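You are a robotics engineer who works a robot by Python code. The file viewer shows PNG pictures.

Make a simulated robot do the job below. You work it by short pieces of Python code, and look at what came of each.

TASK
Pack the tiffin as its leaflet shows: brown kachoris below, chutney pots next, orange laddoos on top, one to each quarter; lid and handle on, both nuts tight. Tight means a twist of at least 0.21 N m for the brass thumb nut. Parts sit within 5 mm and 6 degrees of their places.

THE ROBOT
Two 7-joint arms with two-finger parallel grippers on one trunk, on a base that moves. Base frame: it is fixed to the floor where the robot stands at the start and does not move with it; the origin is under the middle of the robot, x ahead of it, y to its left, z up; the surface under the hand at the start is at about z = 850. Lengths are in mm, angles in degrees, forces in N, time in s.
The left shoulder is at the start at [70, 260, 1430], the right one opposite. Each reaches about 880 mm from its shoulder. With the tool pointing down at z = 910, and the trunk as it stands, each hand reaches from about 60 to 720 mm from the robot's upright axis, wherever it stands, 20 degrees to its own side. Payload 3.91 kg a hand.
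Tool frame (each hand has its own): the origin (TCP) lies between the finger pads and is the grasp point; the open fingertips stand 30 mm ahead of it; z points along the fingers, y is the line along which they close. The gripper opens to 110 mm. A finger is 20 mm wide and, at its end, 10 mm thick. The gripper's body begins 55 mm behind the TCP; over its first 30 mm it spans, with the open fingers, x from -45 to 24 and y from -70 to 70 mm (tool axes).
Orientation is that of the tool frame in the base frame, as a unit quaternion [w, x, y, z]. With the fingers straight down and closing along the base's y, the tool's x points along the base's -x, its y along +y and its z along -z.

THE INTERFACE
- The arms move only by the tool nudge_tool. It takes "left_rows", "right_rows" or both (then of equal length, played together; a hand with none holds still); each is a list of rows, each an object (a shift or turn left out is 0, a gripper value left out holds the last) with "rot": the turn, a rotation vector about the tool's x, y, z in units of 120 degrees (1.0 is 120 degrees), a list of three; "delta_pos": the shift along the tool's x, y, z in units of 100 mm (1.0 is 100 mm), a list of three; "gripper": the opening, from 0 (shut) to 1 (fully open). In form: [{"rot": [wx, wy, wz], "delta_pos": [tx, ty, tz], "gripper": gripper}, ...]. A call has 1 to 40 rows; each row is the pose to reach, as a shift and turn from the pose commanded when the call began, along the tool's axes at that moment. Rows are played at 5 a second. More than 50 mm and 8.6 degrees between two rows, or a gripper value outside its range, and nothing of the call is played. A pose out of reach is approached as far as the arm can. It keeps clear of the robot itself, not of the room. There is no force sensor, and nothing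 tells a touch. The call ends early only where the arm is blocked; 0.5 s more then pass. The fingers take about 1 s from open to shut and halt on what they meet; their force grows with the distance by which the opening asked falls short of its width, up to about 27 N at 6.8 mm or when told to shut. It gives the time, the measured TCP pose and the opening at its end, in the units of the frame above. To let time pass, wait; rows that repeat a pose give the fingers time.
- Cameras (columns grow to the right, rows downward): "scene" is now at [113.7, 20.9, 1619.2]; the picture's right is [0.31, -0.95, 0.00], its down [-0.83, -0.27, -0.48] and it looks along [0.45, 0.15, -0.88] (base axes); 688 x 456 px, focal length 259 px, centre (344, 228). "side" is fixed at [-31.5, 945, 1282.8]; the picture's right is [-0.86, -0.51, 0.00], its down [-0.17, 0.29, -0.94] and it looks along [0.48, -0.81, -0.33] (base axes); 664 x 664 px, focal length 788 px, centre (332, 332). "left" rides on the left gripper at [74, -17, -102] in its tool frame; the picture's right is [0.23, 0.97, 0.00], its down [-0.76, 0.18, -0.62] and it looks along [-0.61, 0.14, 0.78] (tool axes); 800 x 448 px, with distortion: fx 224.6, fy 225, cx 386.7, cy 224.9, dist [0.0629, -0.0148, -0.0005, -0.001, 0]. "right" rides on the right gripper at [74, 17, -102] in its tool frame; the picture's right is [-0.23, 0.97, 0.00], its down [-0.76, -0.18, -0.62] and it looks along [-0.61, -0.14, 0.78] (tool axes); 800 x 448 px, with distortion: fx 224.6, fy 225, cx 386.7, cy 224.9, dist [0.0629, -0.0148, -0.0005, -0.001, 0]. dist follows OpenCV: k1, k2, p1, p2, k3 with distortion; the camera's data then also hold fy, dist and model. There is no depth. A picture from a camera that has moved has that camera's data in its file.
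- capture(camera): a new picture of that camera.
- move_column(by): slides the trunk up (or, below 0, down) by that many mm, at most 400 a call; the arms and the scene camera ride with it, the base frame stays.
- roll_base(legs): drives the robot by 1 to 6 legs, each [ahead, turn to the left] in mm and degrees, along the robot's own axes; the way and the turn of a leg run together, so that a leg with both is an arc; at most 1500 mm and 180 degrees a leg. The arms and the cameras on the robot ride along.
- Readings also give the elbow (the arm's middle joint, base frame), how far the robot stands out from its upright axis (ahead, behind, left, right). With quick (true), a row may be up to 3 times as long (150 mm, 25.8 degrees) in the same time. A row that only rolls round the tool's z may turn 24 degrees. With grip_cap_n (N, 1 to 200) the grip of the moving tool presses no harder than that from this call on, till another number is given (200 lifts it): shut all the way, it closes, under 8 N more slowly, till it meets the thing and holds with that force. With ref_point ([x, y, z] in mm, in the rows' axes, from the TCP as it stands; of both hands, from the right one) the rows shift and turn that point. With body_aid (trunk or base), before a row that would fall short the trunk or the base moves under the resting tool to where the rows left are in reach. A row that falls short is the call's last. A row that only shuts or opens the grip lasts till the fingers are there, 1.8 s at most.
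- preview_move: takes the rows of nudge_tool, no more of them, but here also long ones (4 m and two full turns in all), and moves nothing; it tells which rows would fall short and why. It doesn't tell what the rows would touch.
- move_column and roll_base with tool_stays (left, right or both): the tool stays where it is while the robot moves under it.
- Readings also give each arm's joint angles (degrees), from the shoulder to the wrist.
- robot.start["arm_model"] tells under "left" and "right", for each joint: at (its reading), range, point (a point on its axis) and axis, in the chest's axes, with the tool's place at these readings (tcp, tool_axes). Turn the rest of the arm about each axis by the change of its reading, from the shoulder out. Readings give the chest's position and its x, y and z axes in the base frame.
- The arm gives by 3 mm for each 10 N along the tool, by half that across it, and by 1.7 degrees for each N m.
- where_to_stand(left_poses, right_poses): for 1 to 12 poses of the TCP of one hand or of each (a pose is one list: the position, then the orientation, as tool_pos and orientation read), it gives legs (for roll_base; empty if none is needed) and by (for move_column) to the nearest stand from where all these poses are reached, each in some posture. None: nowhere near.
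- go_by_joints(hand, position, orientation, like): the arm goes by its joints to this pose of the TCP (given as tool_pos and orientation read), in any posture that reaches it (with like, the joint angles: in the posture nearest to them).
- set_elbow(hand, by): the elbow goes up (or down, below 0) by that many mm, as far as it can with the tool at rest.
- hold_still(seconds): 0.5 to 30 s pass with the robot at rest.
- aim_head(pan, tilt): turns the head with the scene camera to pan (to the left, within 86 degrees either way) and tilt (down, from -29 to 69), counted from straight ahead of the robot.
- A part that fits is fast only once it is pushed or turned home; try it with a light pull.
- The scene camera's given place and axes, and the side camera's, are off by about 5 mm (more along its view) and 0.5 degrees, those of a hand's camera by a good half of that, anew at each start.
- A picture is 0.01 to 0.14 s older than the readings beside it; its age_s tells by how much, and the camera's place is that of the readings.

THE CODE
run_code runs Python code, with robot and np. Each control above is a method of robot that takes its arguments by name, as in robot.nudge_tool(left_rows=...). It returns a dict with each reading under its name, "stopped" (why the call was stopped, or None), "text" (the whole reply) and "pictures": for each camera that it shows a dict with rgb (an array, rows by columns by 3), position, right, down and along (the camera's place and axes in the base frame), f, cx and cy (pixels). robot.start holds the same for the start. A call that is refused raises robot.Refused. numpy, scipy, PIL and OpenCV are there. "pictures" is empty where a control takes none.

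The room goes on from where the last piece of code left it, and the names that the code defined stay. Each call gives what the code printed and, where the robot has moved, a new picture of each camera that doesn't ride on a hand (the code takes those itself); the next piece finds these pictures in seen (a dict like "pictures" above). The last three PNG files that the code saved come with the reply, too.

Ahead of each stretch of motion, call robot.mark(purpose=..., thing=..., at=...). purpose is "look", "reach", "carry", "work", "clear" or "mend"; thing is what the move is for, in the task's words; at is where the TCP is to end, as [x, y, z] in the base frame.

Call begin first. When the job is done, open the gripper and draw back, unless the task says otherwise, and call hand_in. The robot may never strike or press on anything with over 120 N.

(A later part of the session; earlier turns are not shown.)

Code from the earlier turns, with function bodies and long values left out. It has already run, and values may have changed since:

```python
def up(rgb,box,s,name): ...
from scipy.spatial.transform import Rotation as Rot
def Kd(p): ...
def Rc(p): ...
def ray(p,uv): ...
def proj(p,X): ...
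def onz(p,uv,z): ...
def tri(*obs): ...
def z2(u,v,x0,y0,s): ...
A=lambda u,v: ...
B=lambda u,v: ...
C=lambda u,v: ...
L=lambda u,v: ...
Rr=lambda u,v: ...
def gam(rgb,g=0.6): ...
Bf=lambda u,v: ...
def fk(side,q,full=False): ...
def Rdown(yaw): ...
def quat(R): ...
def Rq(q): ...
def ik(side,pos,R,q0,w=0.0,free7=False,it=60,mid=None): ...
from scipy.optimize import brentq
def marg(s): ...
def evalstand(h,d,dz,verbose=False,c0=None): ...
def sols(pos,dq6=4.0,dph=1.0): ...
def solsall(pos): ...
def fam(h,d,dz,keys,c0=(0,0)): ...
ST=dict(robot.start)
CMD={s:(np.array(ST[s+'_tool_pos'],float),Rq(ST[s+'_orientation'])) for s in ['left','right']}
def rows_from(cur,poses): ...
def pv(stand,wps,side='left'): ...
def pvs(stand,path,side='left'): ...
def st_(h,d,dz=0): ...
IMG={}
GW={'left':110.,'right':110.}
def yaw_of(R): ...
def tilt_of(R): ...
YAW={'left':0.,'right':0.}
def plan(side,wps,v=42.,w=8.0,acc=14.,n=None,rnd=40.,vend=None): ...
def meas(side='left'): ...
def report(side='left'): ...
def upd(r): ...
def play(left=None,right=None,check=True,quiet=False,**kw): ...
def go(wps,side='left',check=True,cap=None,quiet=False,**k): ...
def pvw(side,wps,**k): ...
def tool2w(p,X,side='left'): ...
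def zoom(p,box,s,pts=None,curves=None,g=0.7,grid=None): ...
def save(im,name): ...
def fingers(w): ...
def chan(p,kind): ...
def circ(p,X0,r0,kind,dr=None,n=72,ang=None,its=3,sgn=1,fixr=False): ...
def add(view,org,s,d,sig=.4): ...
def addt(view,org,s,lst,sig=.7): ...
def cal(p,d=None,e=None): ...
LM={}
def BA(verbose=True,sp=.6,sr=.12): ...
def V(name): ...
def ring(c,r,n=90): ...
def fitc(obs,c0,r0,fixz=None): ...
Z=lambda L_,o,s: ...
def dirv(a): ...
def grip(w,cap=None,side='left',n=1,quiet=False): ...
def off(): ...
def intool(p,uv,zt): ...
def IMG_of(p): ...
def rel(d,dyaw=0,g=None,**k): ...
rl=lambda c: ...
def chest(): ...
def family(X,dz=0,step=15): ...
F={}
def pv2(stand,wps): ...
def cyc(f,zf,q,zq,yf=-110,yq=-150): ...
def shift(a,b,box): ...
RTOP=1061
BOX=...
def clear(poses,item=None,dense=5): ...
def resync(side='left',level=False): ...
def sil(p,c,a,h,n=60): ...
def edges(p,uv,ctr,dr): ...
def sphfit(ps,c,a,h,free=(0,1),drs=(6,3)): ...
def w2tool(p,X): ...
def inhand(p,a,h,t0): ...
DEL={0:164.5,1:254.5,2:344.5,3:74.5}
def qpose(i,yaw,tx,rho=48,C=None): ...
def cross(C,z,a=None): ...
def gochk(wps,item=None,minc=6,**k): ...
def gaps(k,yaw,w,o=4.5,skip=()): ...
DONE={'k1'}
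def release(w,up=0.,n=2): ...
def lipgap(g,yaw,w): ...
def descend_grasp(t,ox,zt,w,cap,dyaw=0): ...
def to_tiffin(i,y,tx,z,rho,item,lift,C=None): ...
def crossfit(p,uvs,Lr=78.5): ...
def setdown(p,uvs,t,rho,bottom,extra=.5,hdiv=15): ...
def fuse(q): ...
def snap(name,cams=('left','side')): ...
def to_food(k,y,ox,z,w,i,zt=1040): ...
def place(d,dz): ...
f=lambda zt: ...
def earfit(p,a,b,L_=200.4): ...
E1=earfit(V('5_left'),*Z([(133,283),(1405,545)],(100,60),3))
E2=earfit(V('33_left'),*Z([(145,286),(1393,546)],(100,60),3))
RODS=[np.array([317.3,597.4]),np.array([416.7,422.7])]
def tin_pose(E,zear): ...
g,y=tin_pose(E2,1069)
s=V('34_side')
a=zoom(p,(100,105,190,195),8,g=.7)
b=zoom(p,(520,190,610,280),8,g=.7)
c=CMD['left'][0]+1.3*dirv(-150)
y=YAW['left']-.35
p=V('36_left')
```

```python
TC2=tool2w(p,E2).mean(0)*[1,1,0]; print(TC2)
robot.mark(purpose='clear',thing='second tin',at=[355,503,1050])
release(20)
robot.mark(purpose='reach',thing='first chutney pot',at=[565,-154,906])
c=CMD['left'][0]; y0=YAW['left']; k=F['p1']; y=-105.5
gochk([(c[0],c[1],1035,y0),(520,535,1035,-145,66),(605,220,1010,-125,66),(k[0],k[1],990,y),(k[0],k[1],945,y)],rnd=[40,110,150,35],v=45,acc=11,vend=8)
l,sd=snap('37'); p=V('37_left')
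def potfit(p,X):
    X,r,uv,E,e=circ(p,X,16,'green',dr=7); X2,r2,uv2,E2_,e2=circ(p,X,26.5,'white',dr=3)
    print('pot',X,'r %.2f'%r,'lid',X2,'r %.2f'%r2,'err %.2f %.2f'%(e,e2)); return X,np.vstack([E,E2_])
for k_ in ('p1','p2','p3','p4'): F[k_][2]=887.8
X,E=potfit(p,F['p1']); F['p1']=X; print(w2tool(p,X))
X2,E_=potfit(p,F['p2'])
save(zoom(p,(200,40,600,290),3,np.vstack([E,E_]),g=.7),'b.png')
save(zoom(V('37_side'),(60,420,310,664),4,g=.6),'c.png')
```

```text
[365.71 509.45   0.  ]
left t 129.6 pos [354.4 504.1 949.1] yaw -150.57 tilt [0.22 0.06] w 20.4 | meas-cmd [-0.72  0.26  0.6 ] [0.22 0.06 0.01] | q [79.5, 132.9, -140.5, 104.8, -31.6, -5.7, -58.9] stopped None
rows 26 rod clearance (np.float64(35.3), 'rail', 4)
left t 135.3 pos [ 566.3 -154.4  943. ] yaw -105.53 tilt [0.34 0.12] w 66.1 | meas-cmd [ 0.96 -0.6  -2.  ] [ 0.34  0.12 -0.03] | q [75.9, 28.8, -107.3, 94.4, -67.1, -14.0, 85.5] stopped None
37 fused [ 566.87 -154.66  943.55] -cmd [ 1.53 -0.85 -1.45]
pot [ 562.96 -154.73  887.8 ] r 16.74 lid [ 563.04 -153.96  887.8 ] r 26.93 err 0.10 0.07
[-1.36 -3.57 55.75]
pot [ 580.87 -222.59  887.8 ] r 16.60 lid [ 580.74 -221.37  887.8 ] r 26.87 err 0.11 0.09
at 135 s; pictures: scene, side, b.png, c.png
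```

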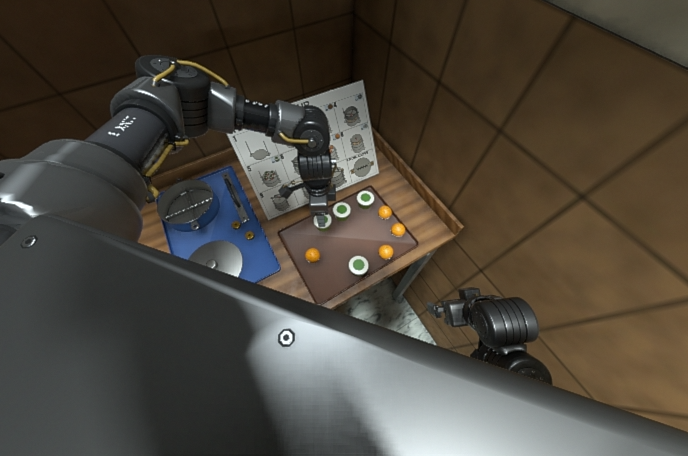

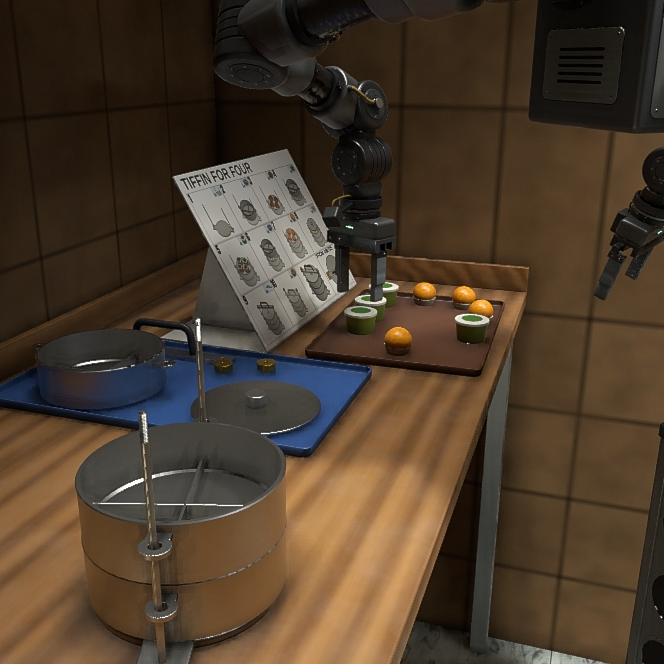

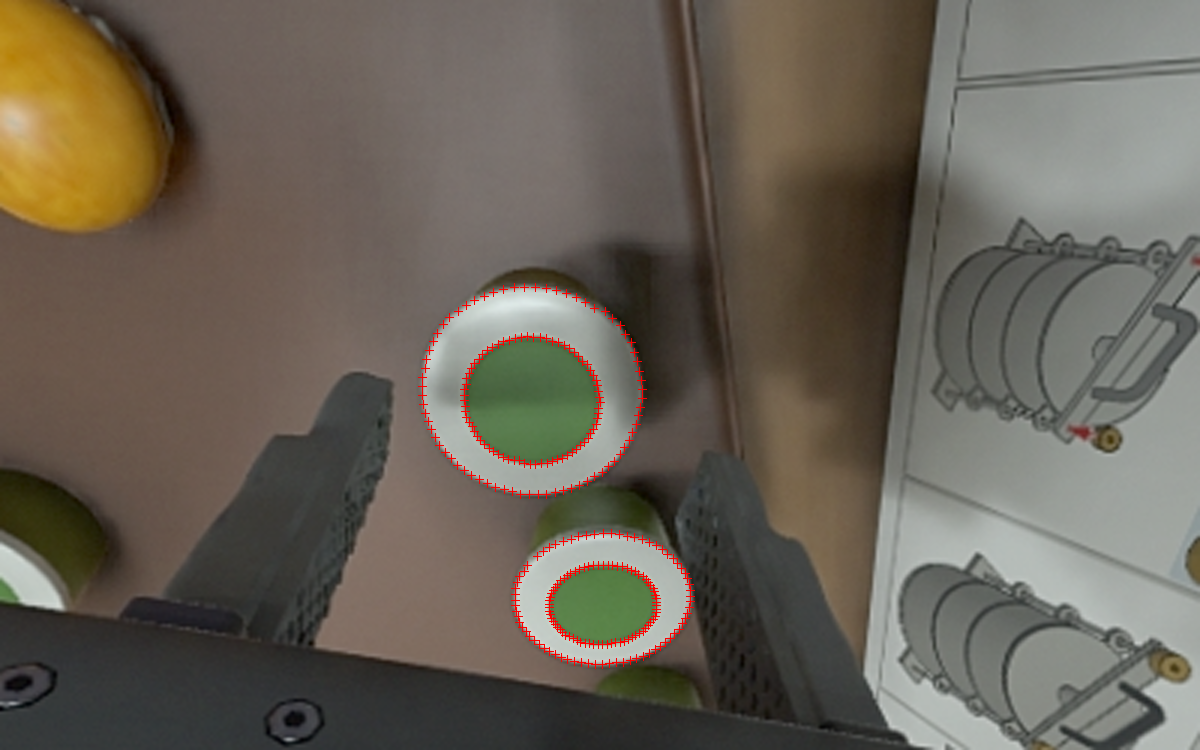

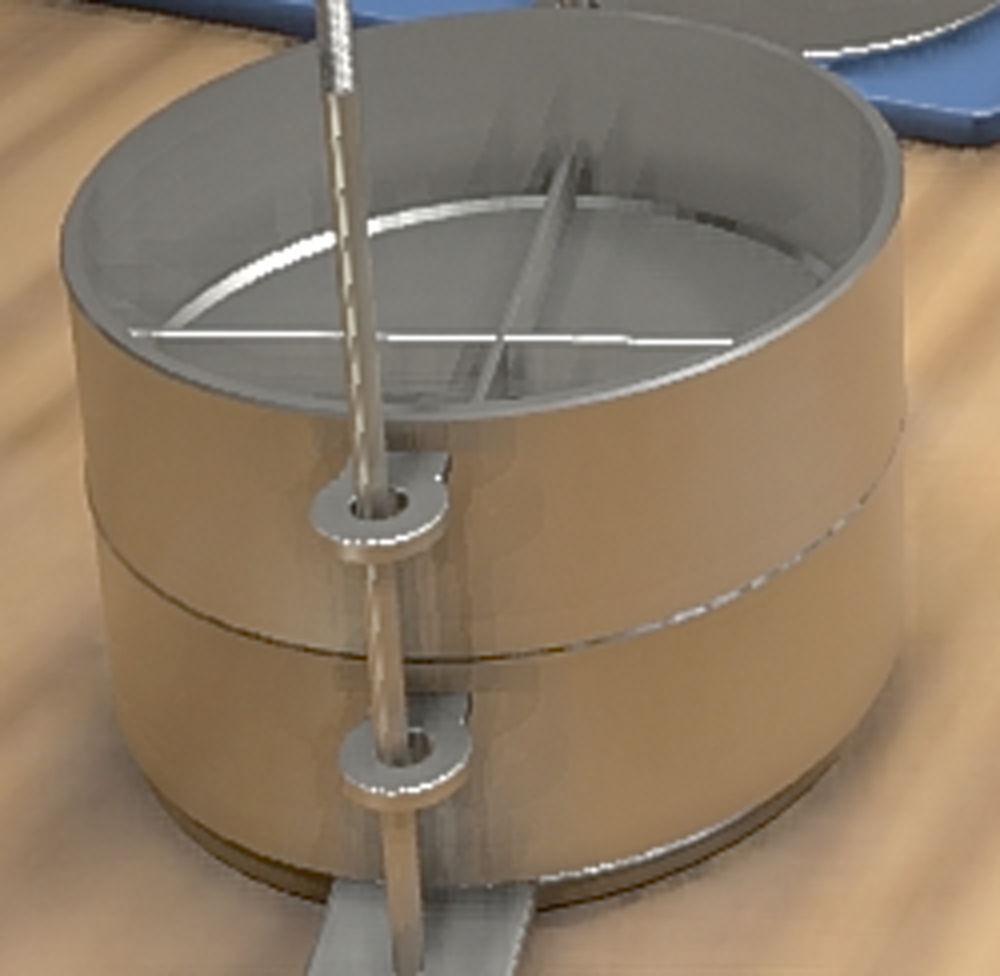

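```python
F['p2']=X2
def potinhand(p,t0):
    X=tool2w(p,t0)[0]; X,r,uv,E,e=circ(p,X,16.7,'green',dr=5); o=p['position']; X=o+(X-o)*16.7/r; return w2tool(p,X)
def clear(poses,item=None,dense=5):
    best=(1e9,None); rp=np.vstack([np.c_[np.tile(r,(42,1)),np.linspace(856,RTOP,42)] for r in RODS])
    pp=[(CMD['left'][0],CMD['left'][1],GW['left'])]+[q[:3] for q in poses]
    for i in range(len(pp)-1):
      for t in np.linspace(0,1,dense,endpoint=False)+1/dense:
        p=pp[i][0]*(1-t)+pp[i+1][0]*t; R=pp[i][1]@Rot.from_rotvec(t*Rot.from_matrix(pp[i][1].T@pp[i+1][1]).as_rotvec()).as_matrix(); w=max(pp[i][2],item or 0)
        X=(rp-p)@R; B_=dict(BOX); B_['fing']=((-11,11),(-w/2-15,w/2+15),(-55,30))
        for k,b in B_.items():
            b=np.array(b); d=np.linalg.norm(np.maximum(0,np.maximum(b[:,0]-X,X-b[:,1])),axis=1).min()-3
            if k=='wrist': d=np.min(np.hypot(np.maximum(0,np.hypot(X[:,0],X[:,1])-62),np.maximum(0,X[:,2]+140)))-3
            if d<best[0]: best=(round(float(d),1),k,i)
        if item:
            d=np.min(np.hypot(np.maximum(0,np.hypot(X[:,0],X[:,1])-item/2),np.maximum(0,X[:,2]-58)))-3
            if d<best[0]: best=(round(float(d),1),'item',i)
    return best
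t=w2tool(p,X); t[0]+=.4
descend_grasp(t,0,16,66,9)
l,=snap('38',('left',)); t=potinhand(V('38_left'),(0,0,16)); print(t)
assert 51<ST['left_gripper_width']<56
DONE.add('p1'); TC=np.array([366.2,509.5,0])
robot.mark(purpose='carry',thing='first chutney pot to its quarter',at=[353,463,968])
def to_tiffin(i,y,tx,z,rho,item,lift,zt,C=None):
    g=qpose(i,y,tx,rho,C); c=CMD['left'][0]; y0=YAW['left']
    w=[(c[0],c[1],lift,y0)]; r=[45]
    if c[0]<500: w+=[(540,max(c[1]+60,-80),lift+15,y0+(y-y0)*.15)]; r+=[110]
    w+=[(610,230,zt-15,y0+(y-y0)*.5),(520,540,zt,y0+(y-y0)*.9)]; r+=[150,110]
    if i==1: w+=[(385,505,zt,y)]; r+=[30]
    w+=[(g[0],g[1],zt,y),(g[0],g[1],z,y)]; r+=[25]
    gochk(w,item=item,rnd=r,v=42,acc=9,vend=5,minc=5)
to_tiffin(1,-105.5,t[0],987,47.5,56,985,1050)
l,sd=snap('39'); p=V('39_left'); t=potinhand(p,t); print(t,tool2w(p,t))
save(zoom(p,(200,20,600,280),3,None,[proj(p,cross(TC,930))],g=.7),'a.png')
save(zoom(V('39_side'),(60,380,310,624),4,g=.6),'c.png')
```

```text
left t 136.8 pos [ 562.1 -154.   905.3] yaw -105.53 tilt [0.34 0.12] w 66.1 | meas-cmd [ 0.46 -0.22  0.05] [ 0.34  0.12 -0.03] | q [71.6, 27.3, -108.2, 89.6, -63.4, -16.0, 82.0] stopped None
left t 138.2 pos [ 562.4 -154.1  905. ] yaw -105.53 tilt [0.34 0.12] w 53.9 | meas-cmd [ 0.76 -0.32 -0.25] [ 0.34  0.12 -0.03] | q [71.6, 27.3, -108.2, 89.4, -63.3, -16.0, 81.9] stopped None
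38 fused [ 562.15 -153.94  904.84] -cmd [ 0.51 -0.16 -0.41]
[-0.16  0.06 15.91]
rows 30 rod clearance (8.9, 'rail', 29)
left t 144.6 pos [353.4 462.4 985.9] yaw -105.53 tilt [0.34 0.12] w 53.7 | meas-cmd [-0.15 -1.49 -1.1 ] [ 0.34  0.12 -0.03] | q [78.6, 138.0, -131.7, 116.2, -41.2, -11.8, -9.6] stopped None
39 fused [352.9  462.68 987.07] -cmd [-0.65 -1.2   0.07]
[-0.15  0.11 15.98] [[352.93 462.6  971.09]]
at 145 s; pictures: scene, side, a.png, c.png
```

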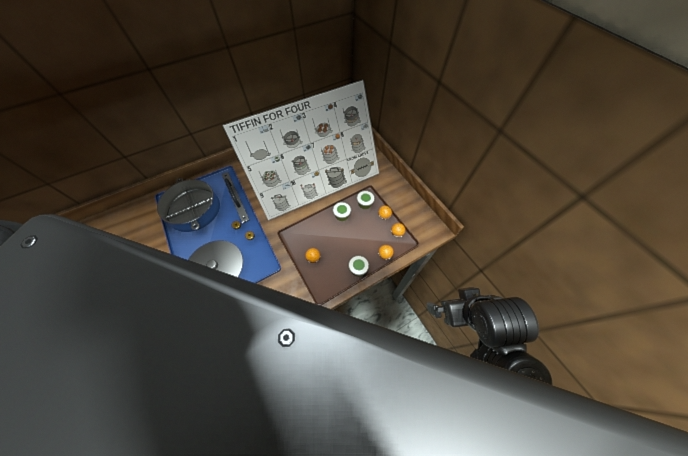

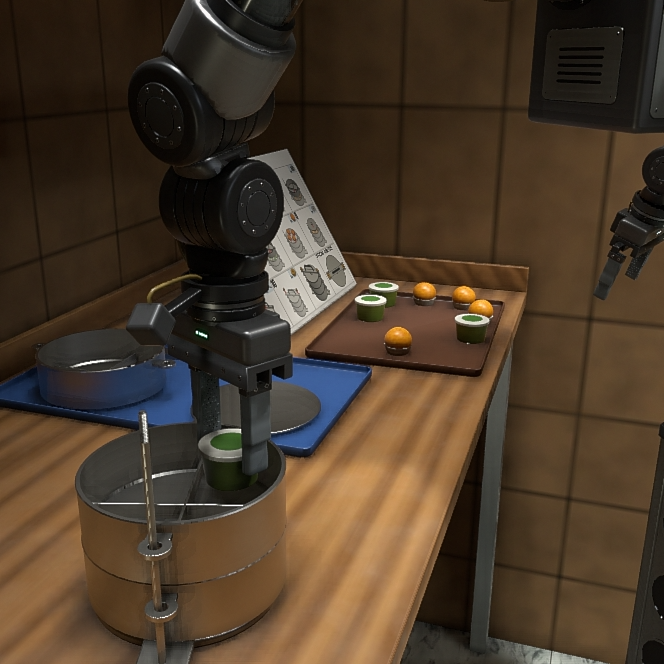

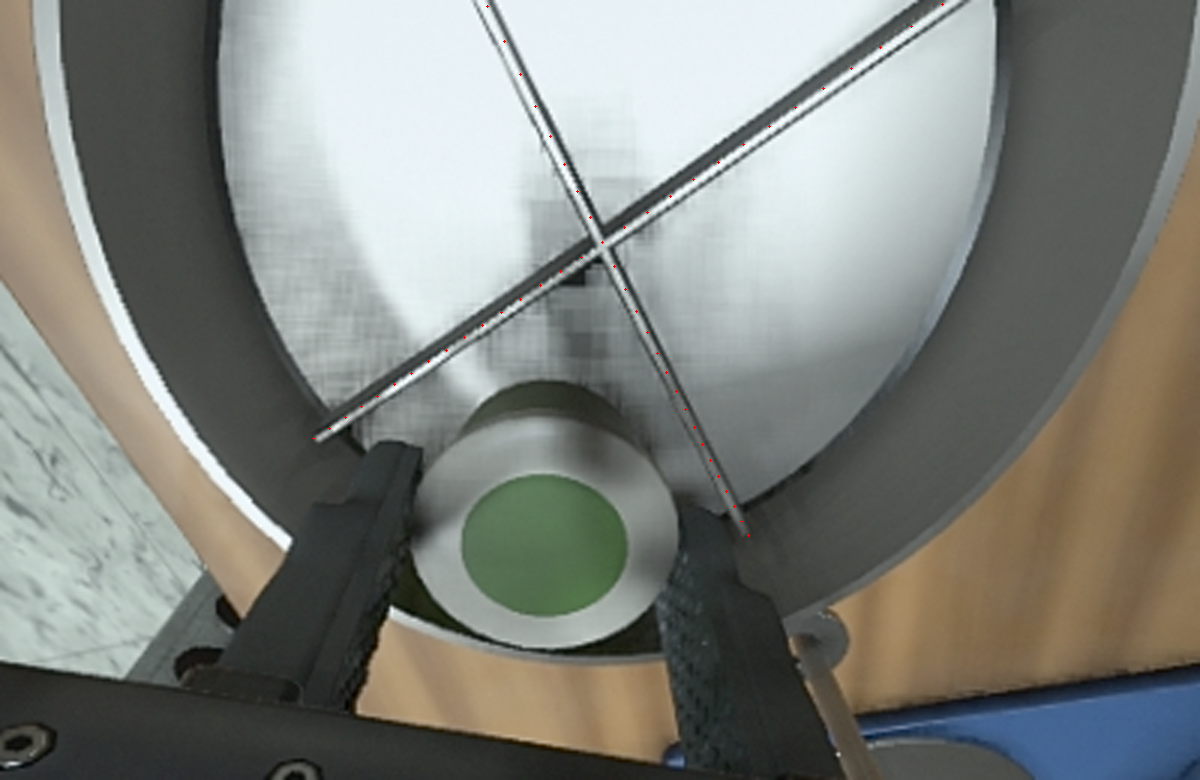

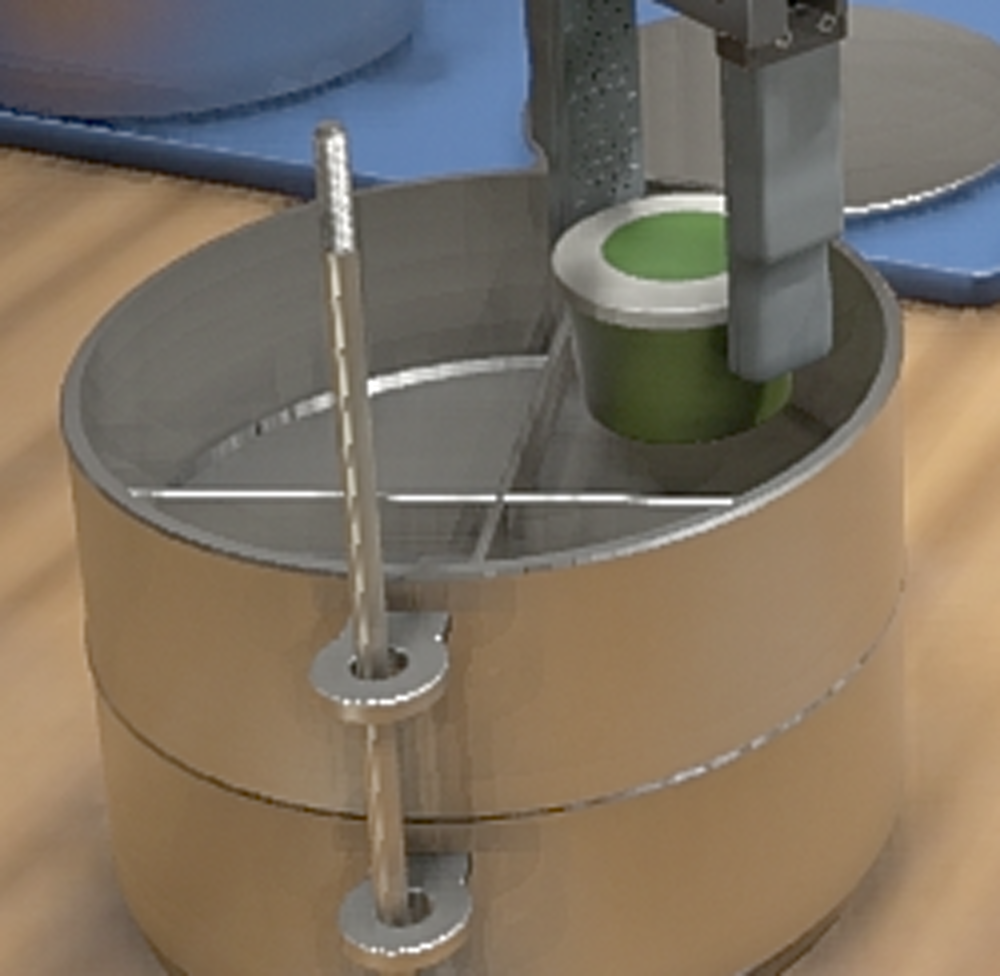

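```python
def lower_to(p,t,i,rho,z,C=None):
    now=tool2w(p,t)[0]; want=(TC if C is None else C)+rho*dirv(DEL[i]); d=(want-now)[:2]; dz=p['st']['left_tool_pos'][2]-z
    print('correct',d,'down',dz); place(d*.8,dz)
lower_to(p,t,1,47.5,968.8)
l,=snap('40',('left',)); print(potinhand(V('40_left'),t))
assert off()[2]<3.5
robot.mark(purpose='clear',thing='first chutney pot',at=[353,463,1050])
release(62)
l,=snap('41',('left',)); print(potinhand(V('41_left'),t))
robot.mark(purpose='reach',thing='second chutney pot',at=[581,-222,905])
to_food('p2',-105.5,0,940,66,1,zt=1045)
l,sd=snap('42'); p=V('42_left'); X,E=potfit(p,F['p2']); F['p2']=X; print(w2tool(p,X)); X3,E_=potfit(p,F['p3'])
save(zoom(p,(200,40,600,290),3,np.vstack([E,E_]),g=.7),'b.png')
save(zoom(V('42_side'),(60,380,310,624),3,g=.6),'c.png')
```

```text
correct [0.58 1.12] down 18.271889186066915
left t 146.1 pos [353.6 463.9 969.4] yaw -105.53 tilt [0.34 0.12] w 53.7 | meas-cmd [-0.41 -0.88  0.67] [ 0.34  0.12 -0.03] | q [81.4, 137.0, -135.0, 114.0, -40.0, -12.6, -10.7] stopped None
40 fused [354.14 463.55 970.16] -cmd [ 0.13 -1.24  1.43]
[-0.16  0.07 15.92]
left t 146.7 pos [353.9 464.2 968.9] yaw -105.53 tilt [0.34 0.12] w 61.6 | meas-cmd [-0.11 -0.58  0.17] [ 0.34  0.12 -0.03] | q [81.5, 137.0, -135.1, 113.8, -40.0, -12.6, -10.7] stopped None
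41 fused [354.44 463.84 969.67] -cmd [ 0.43 -0.95  0.94]
[-0.08  0.09 17.29]
rows 28 rod clearance (8.5, 'rail', 2)
left t 152.7 pos [ 582.  -223.3  938.5] yaw -105.44 tilt [ 0.14 -0.18] w 65.9 | meas-cmd [ 1.13 -0.71 -1.5 ] [ 0.14 -0.18  0.06] | q [76.0, 18.8, -106.2, 78.3, -67.2, -9.0, 80.5] stopped None
42 fused [ 581.94 -223.97  938.66] -cmd [ 1.07 -1.38 -1.34]
pot [ 581.06 -222.87  887.8 ] r 16.78 lid [ 581.23 -222.08  887.8 ] r 27.00 err 0.10 0.09
[ 0.71 -1.21 50.86]
pot [ 600.5  -309.48  887.8 ] r 16.60 lid [ 600.29 -308.06  887.8 ] r 26.91 err 0.12 0.08
at 153 s; pictures: scene, side, b.png, c.png
```

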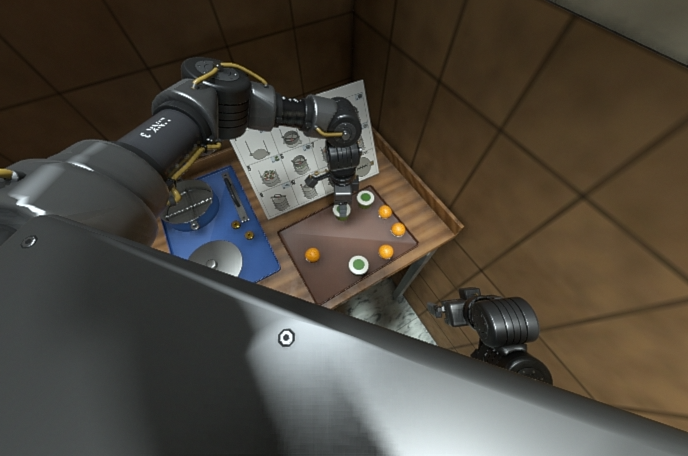

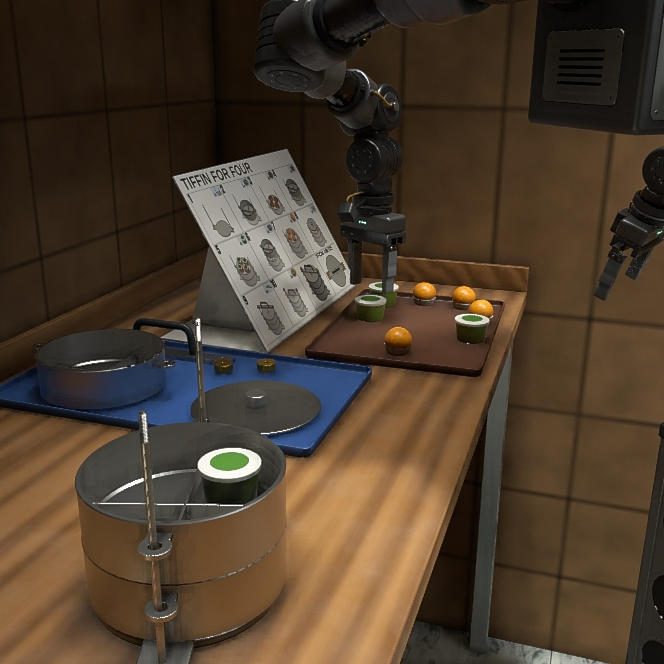

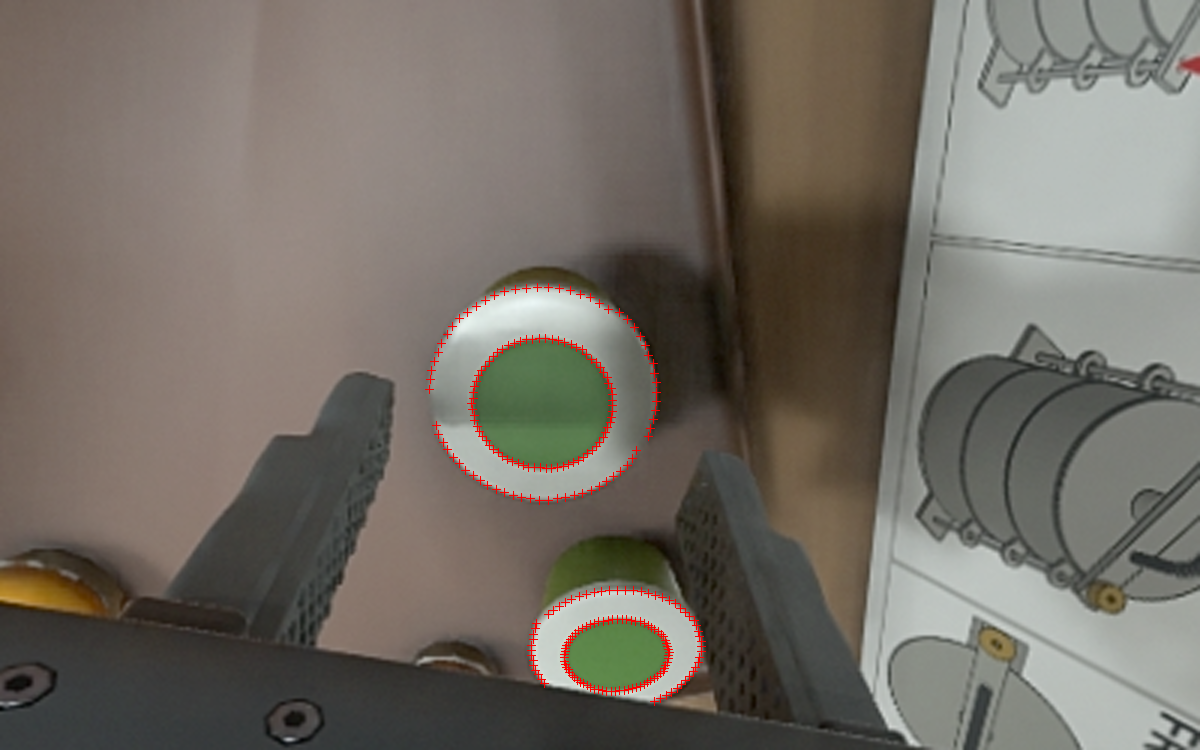

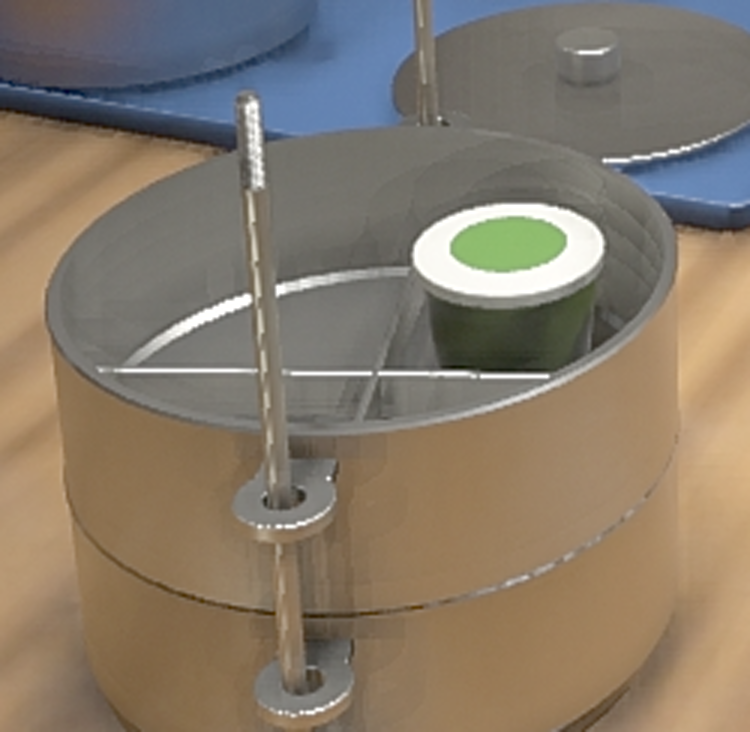

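```python
F['p3']=X3
def to_tiffin(i,y,tx,z,rho,item,lift,zt,C=None,vend=5):
    g=qpose(i,y,tx,rho,C); c=CMD['left'][0]; y0=YAW['left']
    w=[(c[0],c[1],lift,y0)]; r=[45]
    if c[0]<500: w+=[(540,max(c[1]+60,-80),lift+15,y0+(y-y0)*.15)]; r+=[110]
    w+=[(610,230,zt-15,y0+(y-y0)*.5),(520,540,zt,y0+(y-y0)*.9)]; r+=[150,110]
    if i==1: w+=[(385,505,zt,y)]; r+=[30]
    w+=[(g[0],g[1],zt,y),(g[0],g[1],z,y)]; r+=[25]
    gochk(w,item=item,rnd=r,v=42,acc=9,vend=vend,minc=5)
def do_pot(p,k,i,yq,n):
    t=w2tool(p,F[k]); t[0]+=.4
    descend_grasp(t,0,16,66,9)
    snap(n+'a',('left',)); t=potinhand(V(n+'a_left'),(0,0,16)); print(t)
    assert 51<ST['left_gripper_width']<56 and np.abs(t-[0,0,16]).max()<3
    DONE.add(k); z=967.7+t[2]-16; g=qpose(i,yq,t[0],47.5)
    robot.mark(purpose='carry',thing='chutney pot to its quarter',at=[g[0],g[1],z])
    to_tiffin(i,yq,t[0],z,47.5,56,985,1050,vend=2.5)
    snap(n+'b'); q=V(n+'b_left'); t=potinhand(q,t); print(t,'from centre',tool2w(q,t)[0]-TC)
    save(zoom(q,(200,40,600,300),3,None,[proj(q,cross(TC,930))],g=.7),'a.png')
do_pot(p,'p2',3,-105.5,'43')
```

```text
left t 154.1 pos [ 582.7 -222.8  904.2] yaw -105.44 tilt [ 0.14 -0.18] w 65.9 | meas-cmd [ 2.7  -1.6  -0.94] [ 0.14 -0.18  0.06] | q [72.5, 17.7, -107.3, 73.7, -63.8, -9.9, 77.2] stopped None
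left t 155.6 pos [ 580.4 -221.7  902.8] yaw -105.44 tilt [ 0.16 -0.02] w 54.4 | meas-cmd [ 0.4  -0.5  -2.34] [ 0.16 -0.02  0.06] | q [72.4, 17.7, -107.3, 73.7, -63.8, -10.0, 77.2] stopped None
43a fused [ 580.08 -222.32  903.22] -cmd [ 0.08 -1.12 -1.91]
[-1.13  0.12 15.43]
rows 35 rod clearance (7.6, 'rail', 29)
left t 163.1 pos [378.7 555.1 968.3] yaw -105.44 tilt [ 0.16 -0.02] w 54.4 | meas-cmd [-0.49 -1.26  1.17] [ 0.16 -0.02  0.06] | q [89.6, 138.5, -127.1, 92.7, -52.6, -1.5, -25.4] stopped None
43b fused [378.54 555.17 968.52] -cmd [-0.65 -1.18  1.38]
[-1.07  0.14 15.38] from centre [ 12.2   44.64 953.13]
at 163 s; pictures: scene, side, a.png
```

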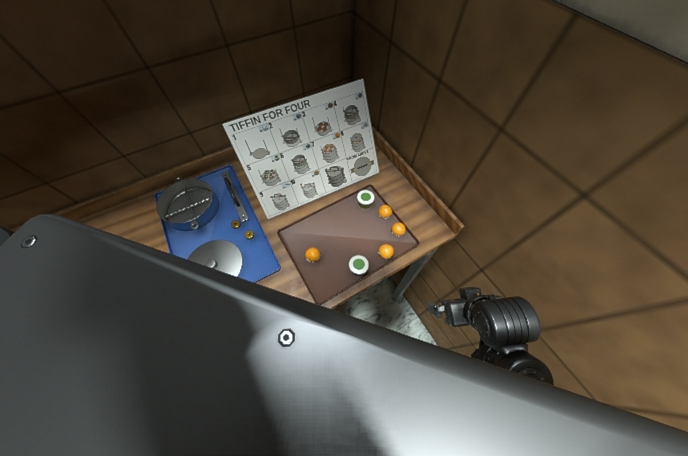

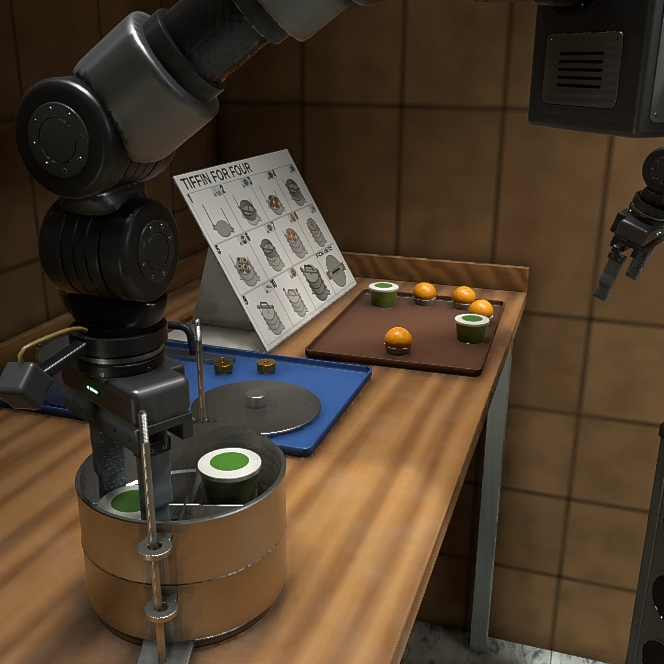

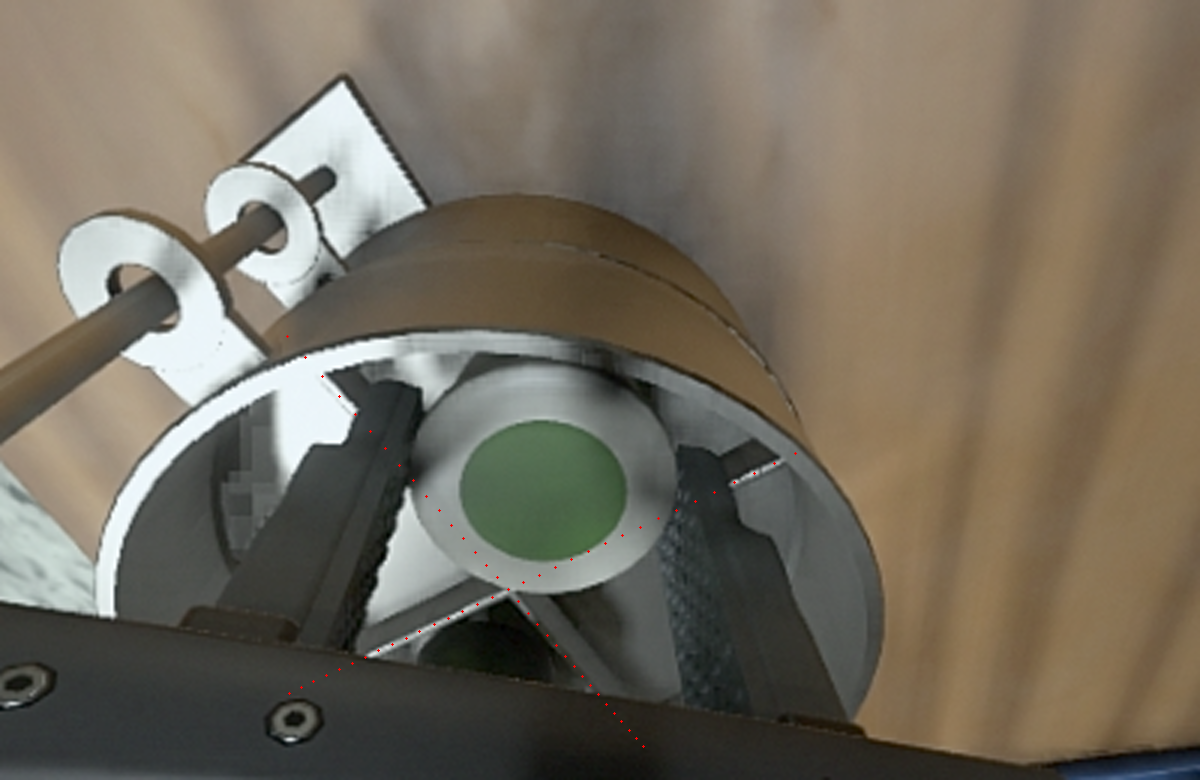

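```python
def next_pot(k,y,i,n):
    c=CMD['left'][0]; robot.mark(purpose='clear',thing='chutney pot',at=[c[0],c[1],1045]); release(62)
    snap(n+'r',('left',)); print('settled',potinhand(V(n+'r_left'),(0,0,16)))
    robot.mark(purpose='reach',thing='next chutney pot',at=[F[k][0],F[k][1],905]); print('gap',gaps(k,y,66,0,DONE))
    to_food(k,y,0,940,66,i,zt=1045)
    snap(n); p=V(n+'_left'); X,E=potfit(p,F[k]); F[k]=X; print(w2tool(p,X))
    save(zoom(p,(200,40,600,290),3,E,g=.7),'b.png'); return p
p=next_pot('p3',-150,3,'44')
```

```text
left t 163.7 pos [378.7 555.2 968.2] yaw -105.44 tilt [ 0.16 -0.02] w 62.1 | meas-cmd [-0.49 -1.16  1.07] [ 0.16 -0.02  0.06] | q [89.7, 138.5, -127.1, 92.6, -52.6, -1.4, -25.5] stopped None
44r fused [378.54 555.22 968.37] -cmd [-0.65 -1.14  1.24]
settled [-1.15  0.39 16.22]
gap (np.float64(45.2), 'l2')
rows 29 rod clearance (7.6, 'rail', 0)
left t 170.0 pos [ 601.3 -309.5  938. ] yaw -149.98 tilt [0.3 0.2] w 65.2 | meas-cmd [ 0.8  -0.02 -2.  ] [0.3  0.2  0.02] | q [77.1, 2.6, -111.9, 49.6, -64.8, 4.2, 26.8] stopped None
44 fused [ 601.   -309.76  938.26] -cmd [ 0.51 -0.29 -1.74]
pot [ 599.46 -309.38  887.8 ] r 16.75 lid [ 600.   -308.81  887.8 ] r 26.87 err 0.11 0.09
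[-1.11 -0.8  50.47]
at 170 s; pictures: scene, side, b.png
```

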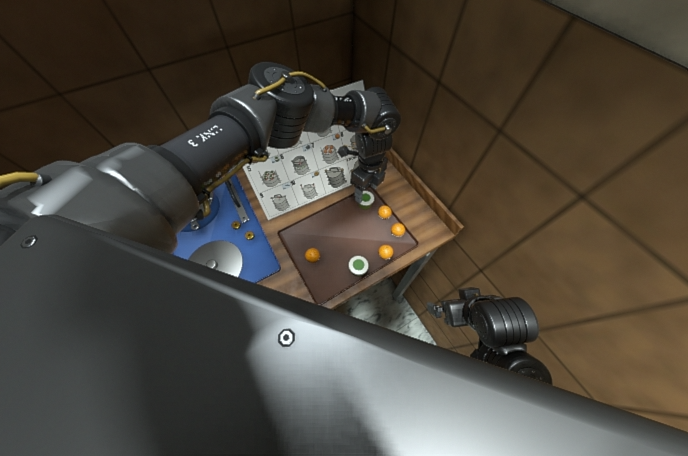

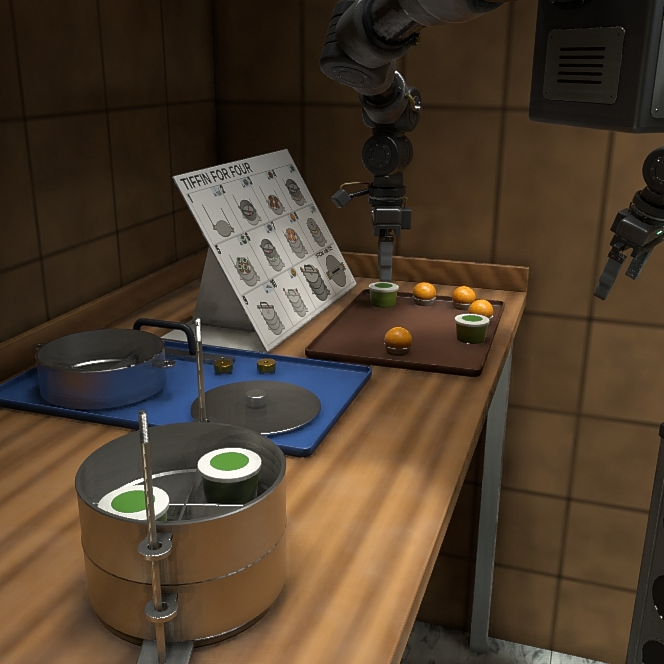

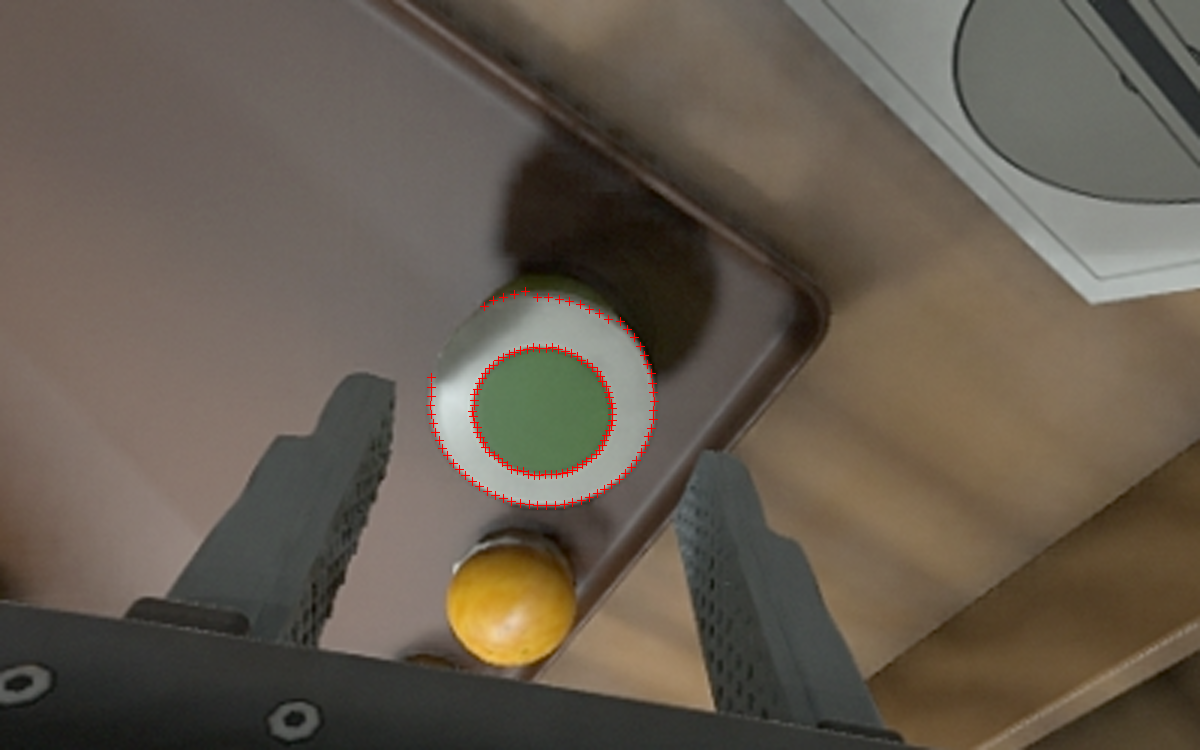

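```python
_q=qpose
def qpose(i,yaw,tx,rho=48,C=None): return _q(i,yaw,tx,rho,C)+[.5,1.0,0]
do_pot(p,'p3',0,-195.5,'45')
```

```text
left t 171.6 pos [ 599.8 -310.3  902.3] yaw -149.98 tilt [0.3 0.2] w 65.2 | meas-cmd [ 0.32 -1.16 -3.23] [0.3  0.2  0.02] | q [73.3, -0.2, -114.1, 42.0, -61.8, 5.7, 23.5] stopped None
left t 173.1 pos [ 600.1 -309.9  903.9] yaw -149.98 tilt [0.19 0.17] w 54.3 | meas-cmd [ 0.62 -0.76 -1.63] [0.19 0.17 0.02] | q [73.4, 0.0, -113.9, 42.3, -61.8, 5.5, 23.7] stopped None
45a fused [ 600.38 -309.38  904.06] -cmd [ 0.89 -0.23 -1.47]
[-1.15  0.11 15.75]
rows 38 rod clearance (7.5, 'rail', 32)
left t 181.0 pos [322.  520.8 968.7] yaw 164.60 tilt [ 0.21 -0.14] w 54.3 | meas-cmd [-0.03 -2.09  1.25] [ 0.21 -0.14  0.1 ] | q [79.8, 141.1, -135.8, 104.7, -37.2, -3.9, -110.8] stopped None
45b fused [322.45 521.46 969.21] -cmd [ 0.41 -1.42  1.77]
[-1.02  0.12 15.61] from centre [-44.73  12.19 953.6 ]
at 181 s; pictures: scene, side, a.png
```

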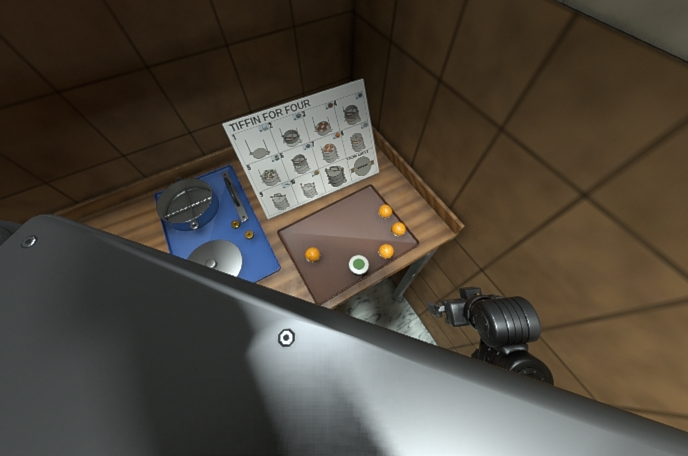

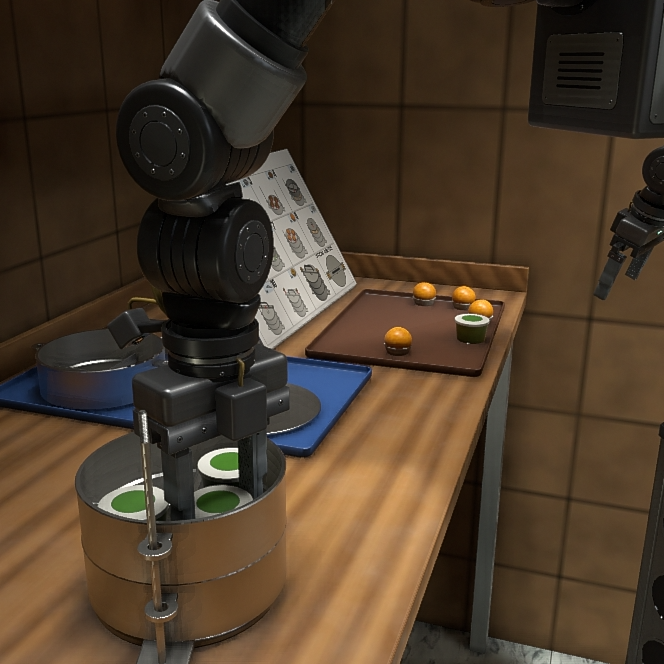

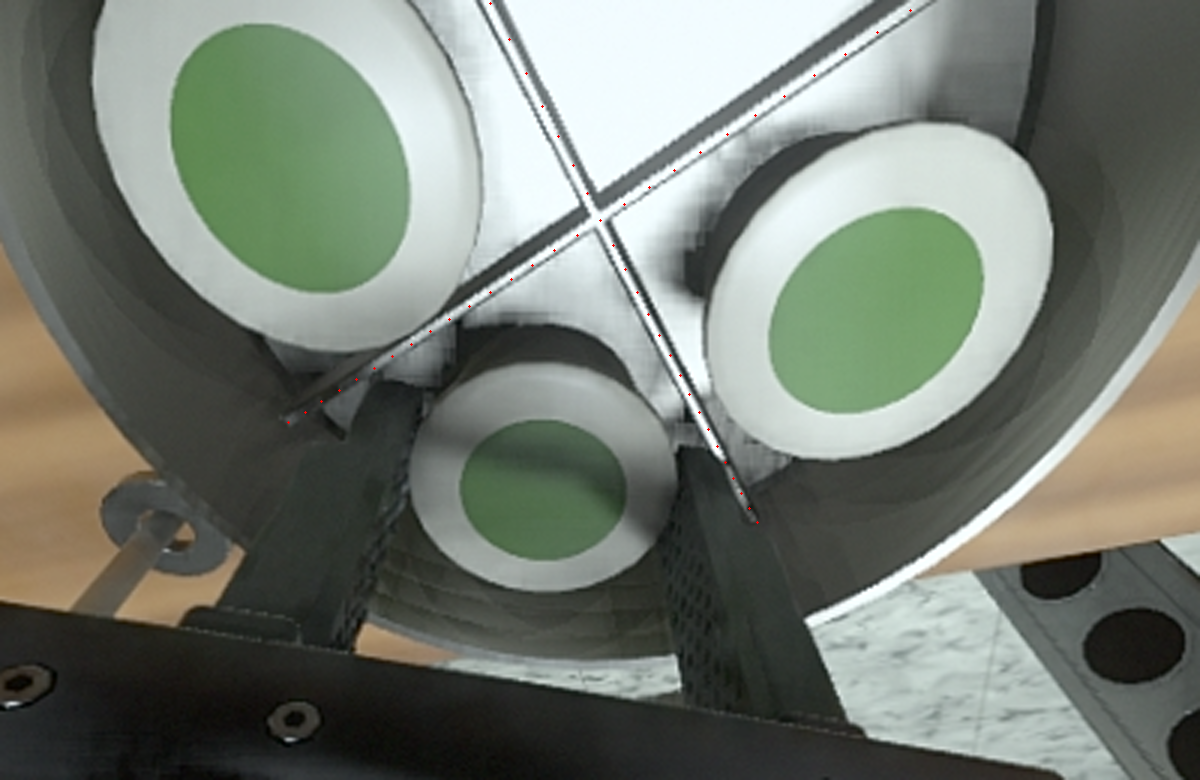

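```python
F['p4'][:2]=[390,-210.5]
p=next_pot('p4',-170,0,'46')
```

```text
left t 181.6 pos [322.2 520.7 968.6] yaw 164.60 tilt [ 0.21 -0.14] w 62.1 | meas-cmd [ 0.17 -2.19  1.15] [ 0.21 -0.14  0.1 ] | q [79.8, 141.1, -135.8, 104.7, -37.2, -3.9, -110.8] stopped None
46r fused [322.64 521.36 969.11] -cmd [ 0.61 -1.53  1.67]
settled [-0.93  0.19 15.37]
gap (np.float64(26.6), 'l4')
rows 29 rod clearance (7.3, 'rail', 2)
left t 187.9 pos [ 390.9 -211.7  939.7] yaw -170.13 tilt [0.34 0.03] w 66.3 | meas-cmd [ 0.9 -1.2 -0.3] [ 0.34  0.03 -0.13] | q [77.7, 6.1, -117.5, 106.2, -65.5, -19.4, 55.1] stopped None
46 fused [ 390.54 -211.16  939.3 ] -cmd [ 0.54 -0.66 -0.7 ]
pot [ 388.3 -210.4  887.8] r 16.78 lid [ 388.91 -210.19  887.8 ] r 27.11 err 0.13 0.14
[-2.06 -0.85 51.51]
at 188 s; pictures: scene, side, b.png
```

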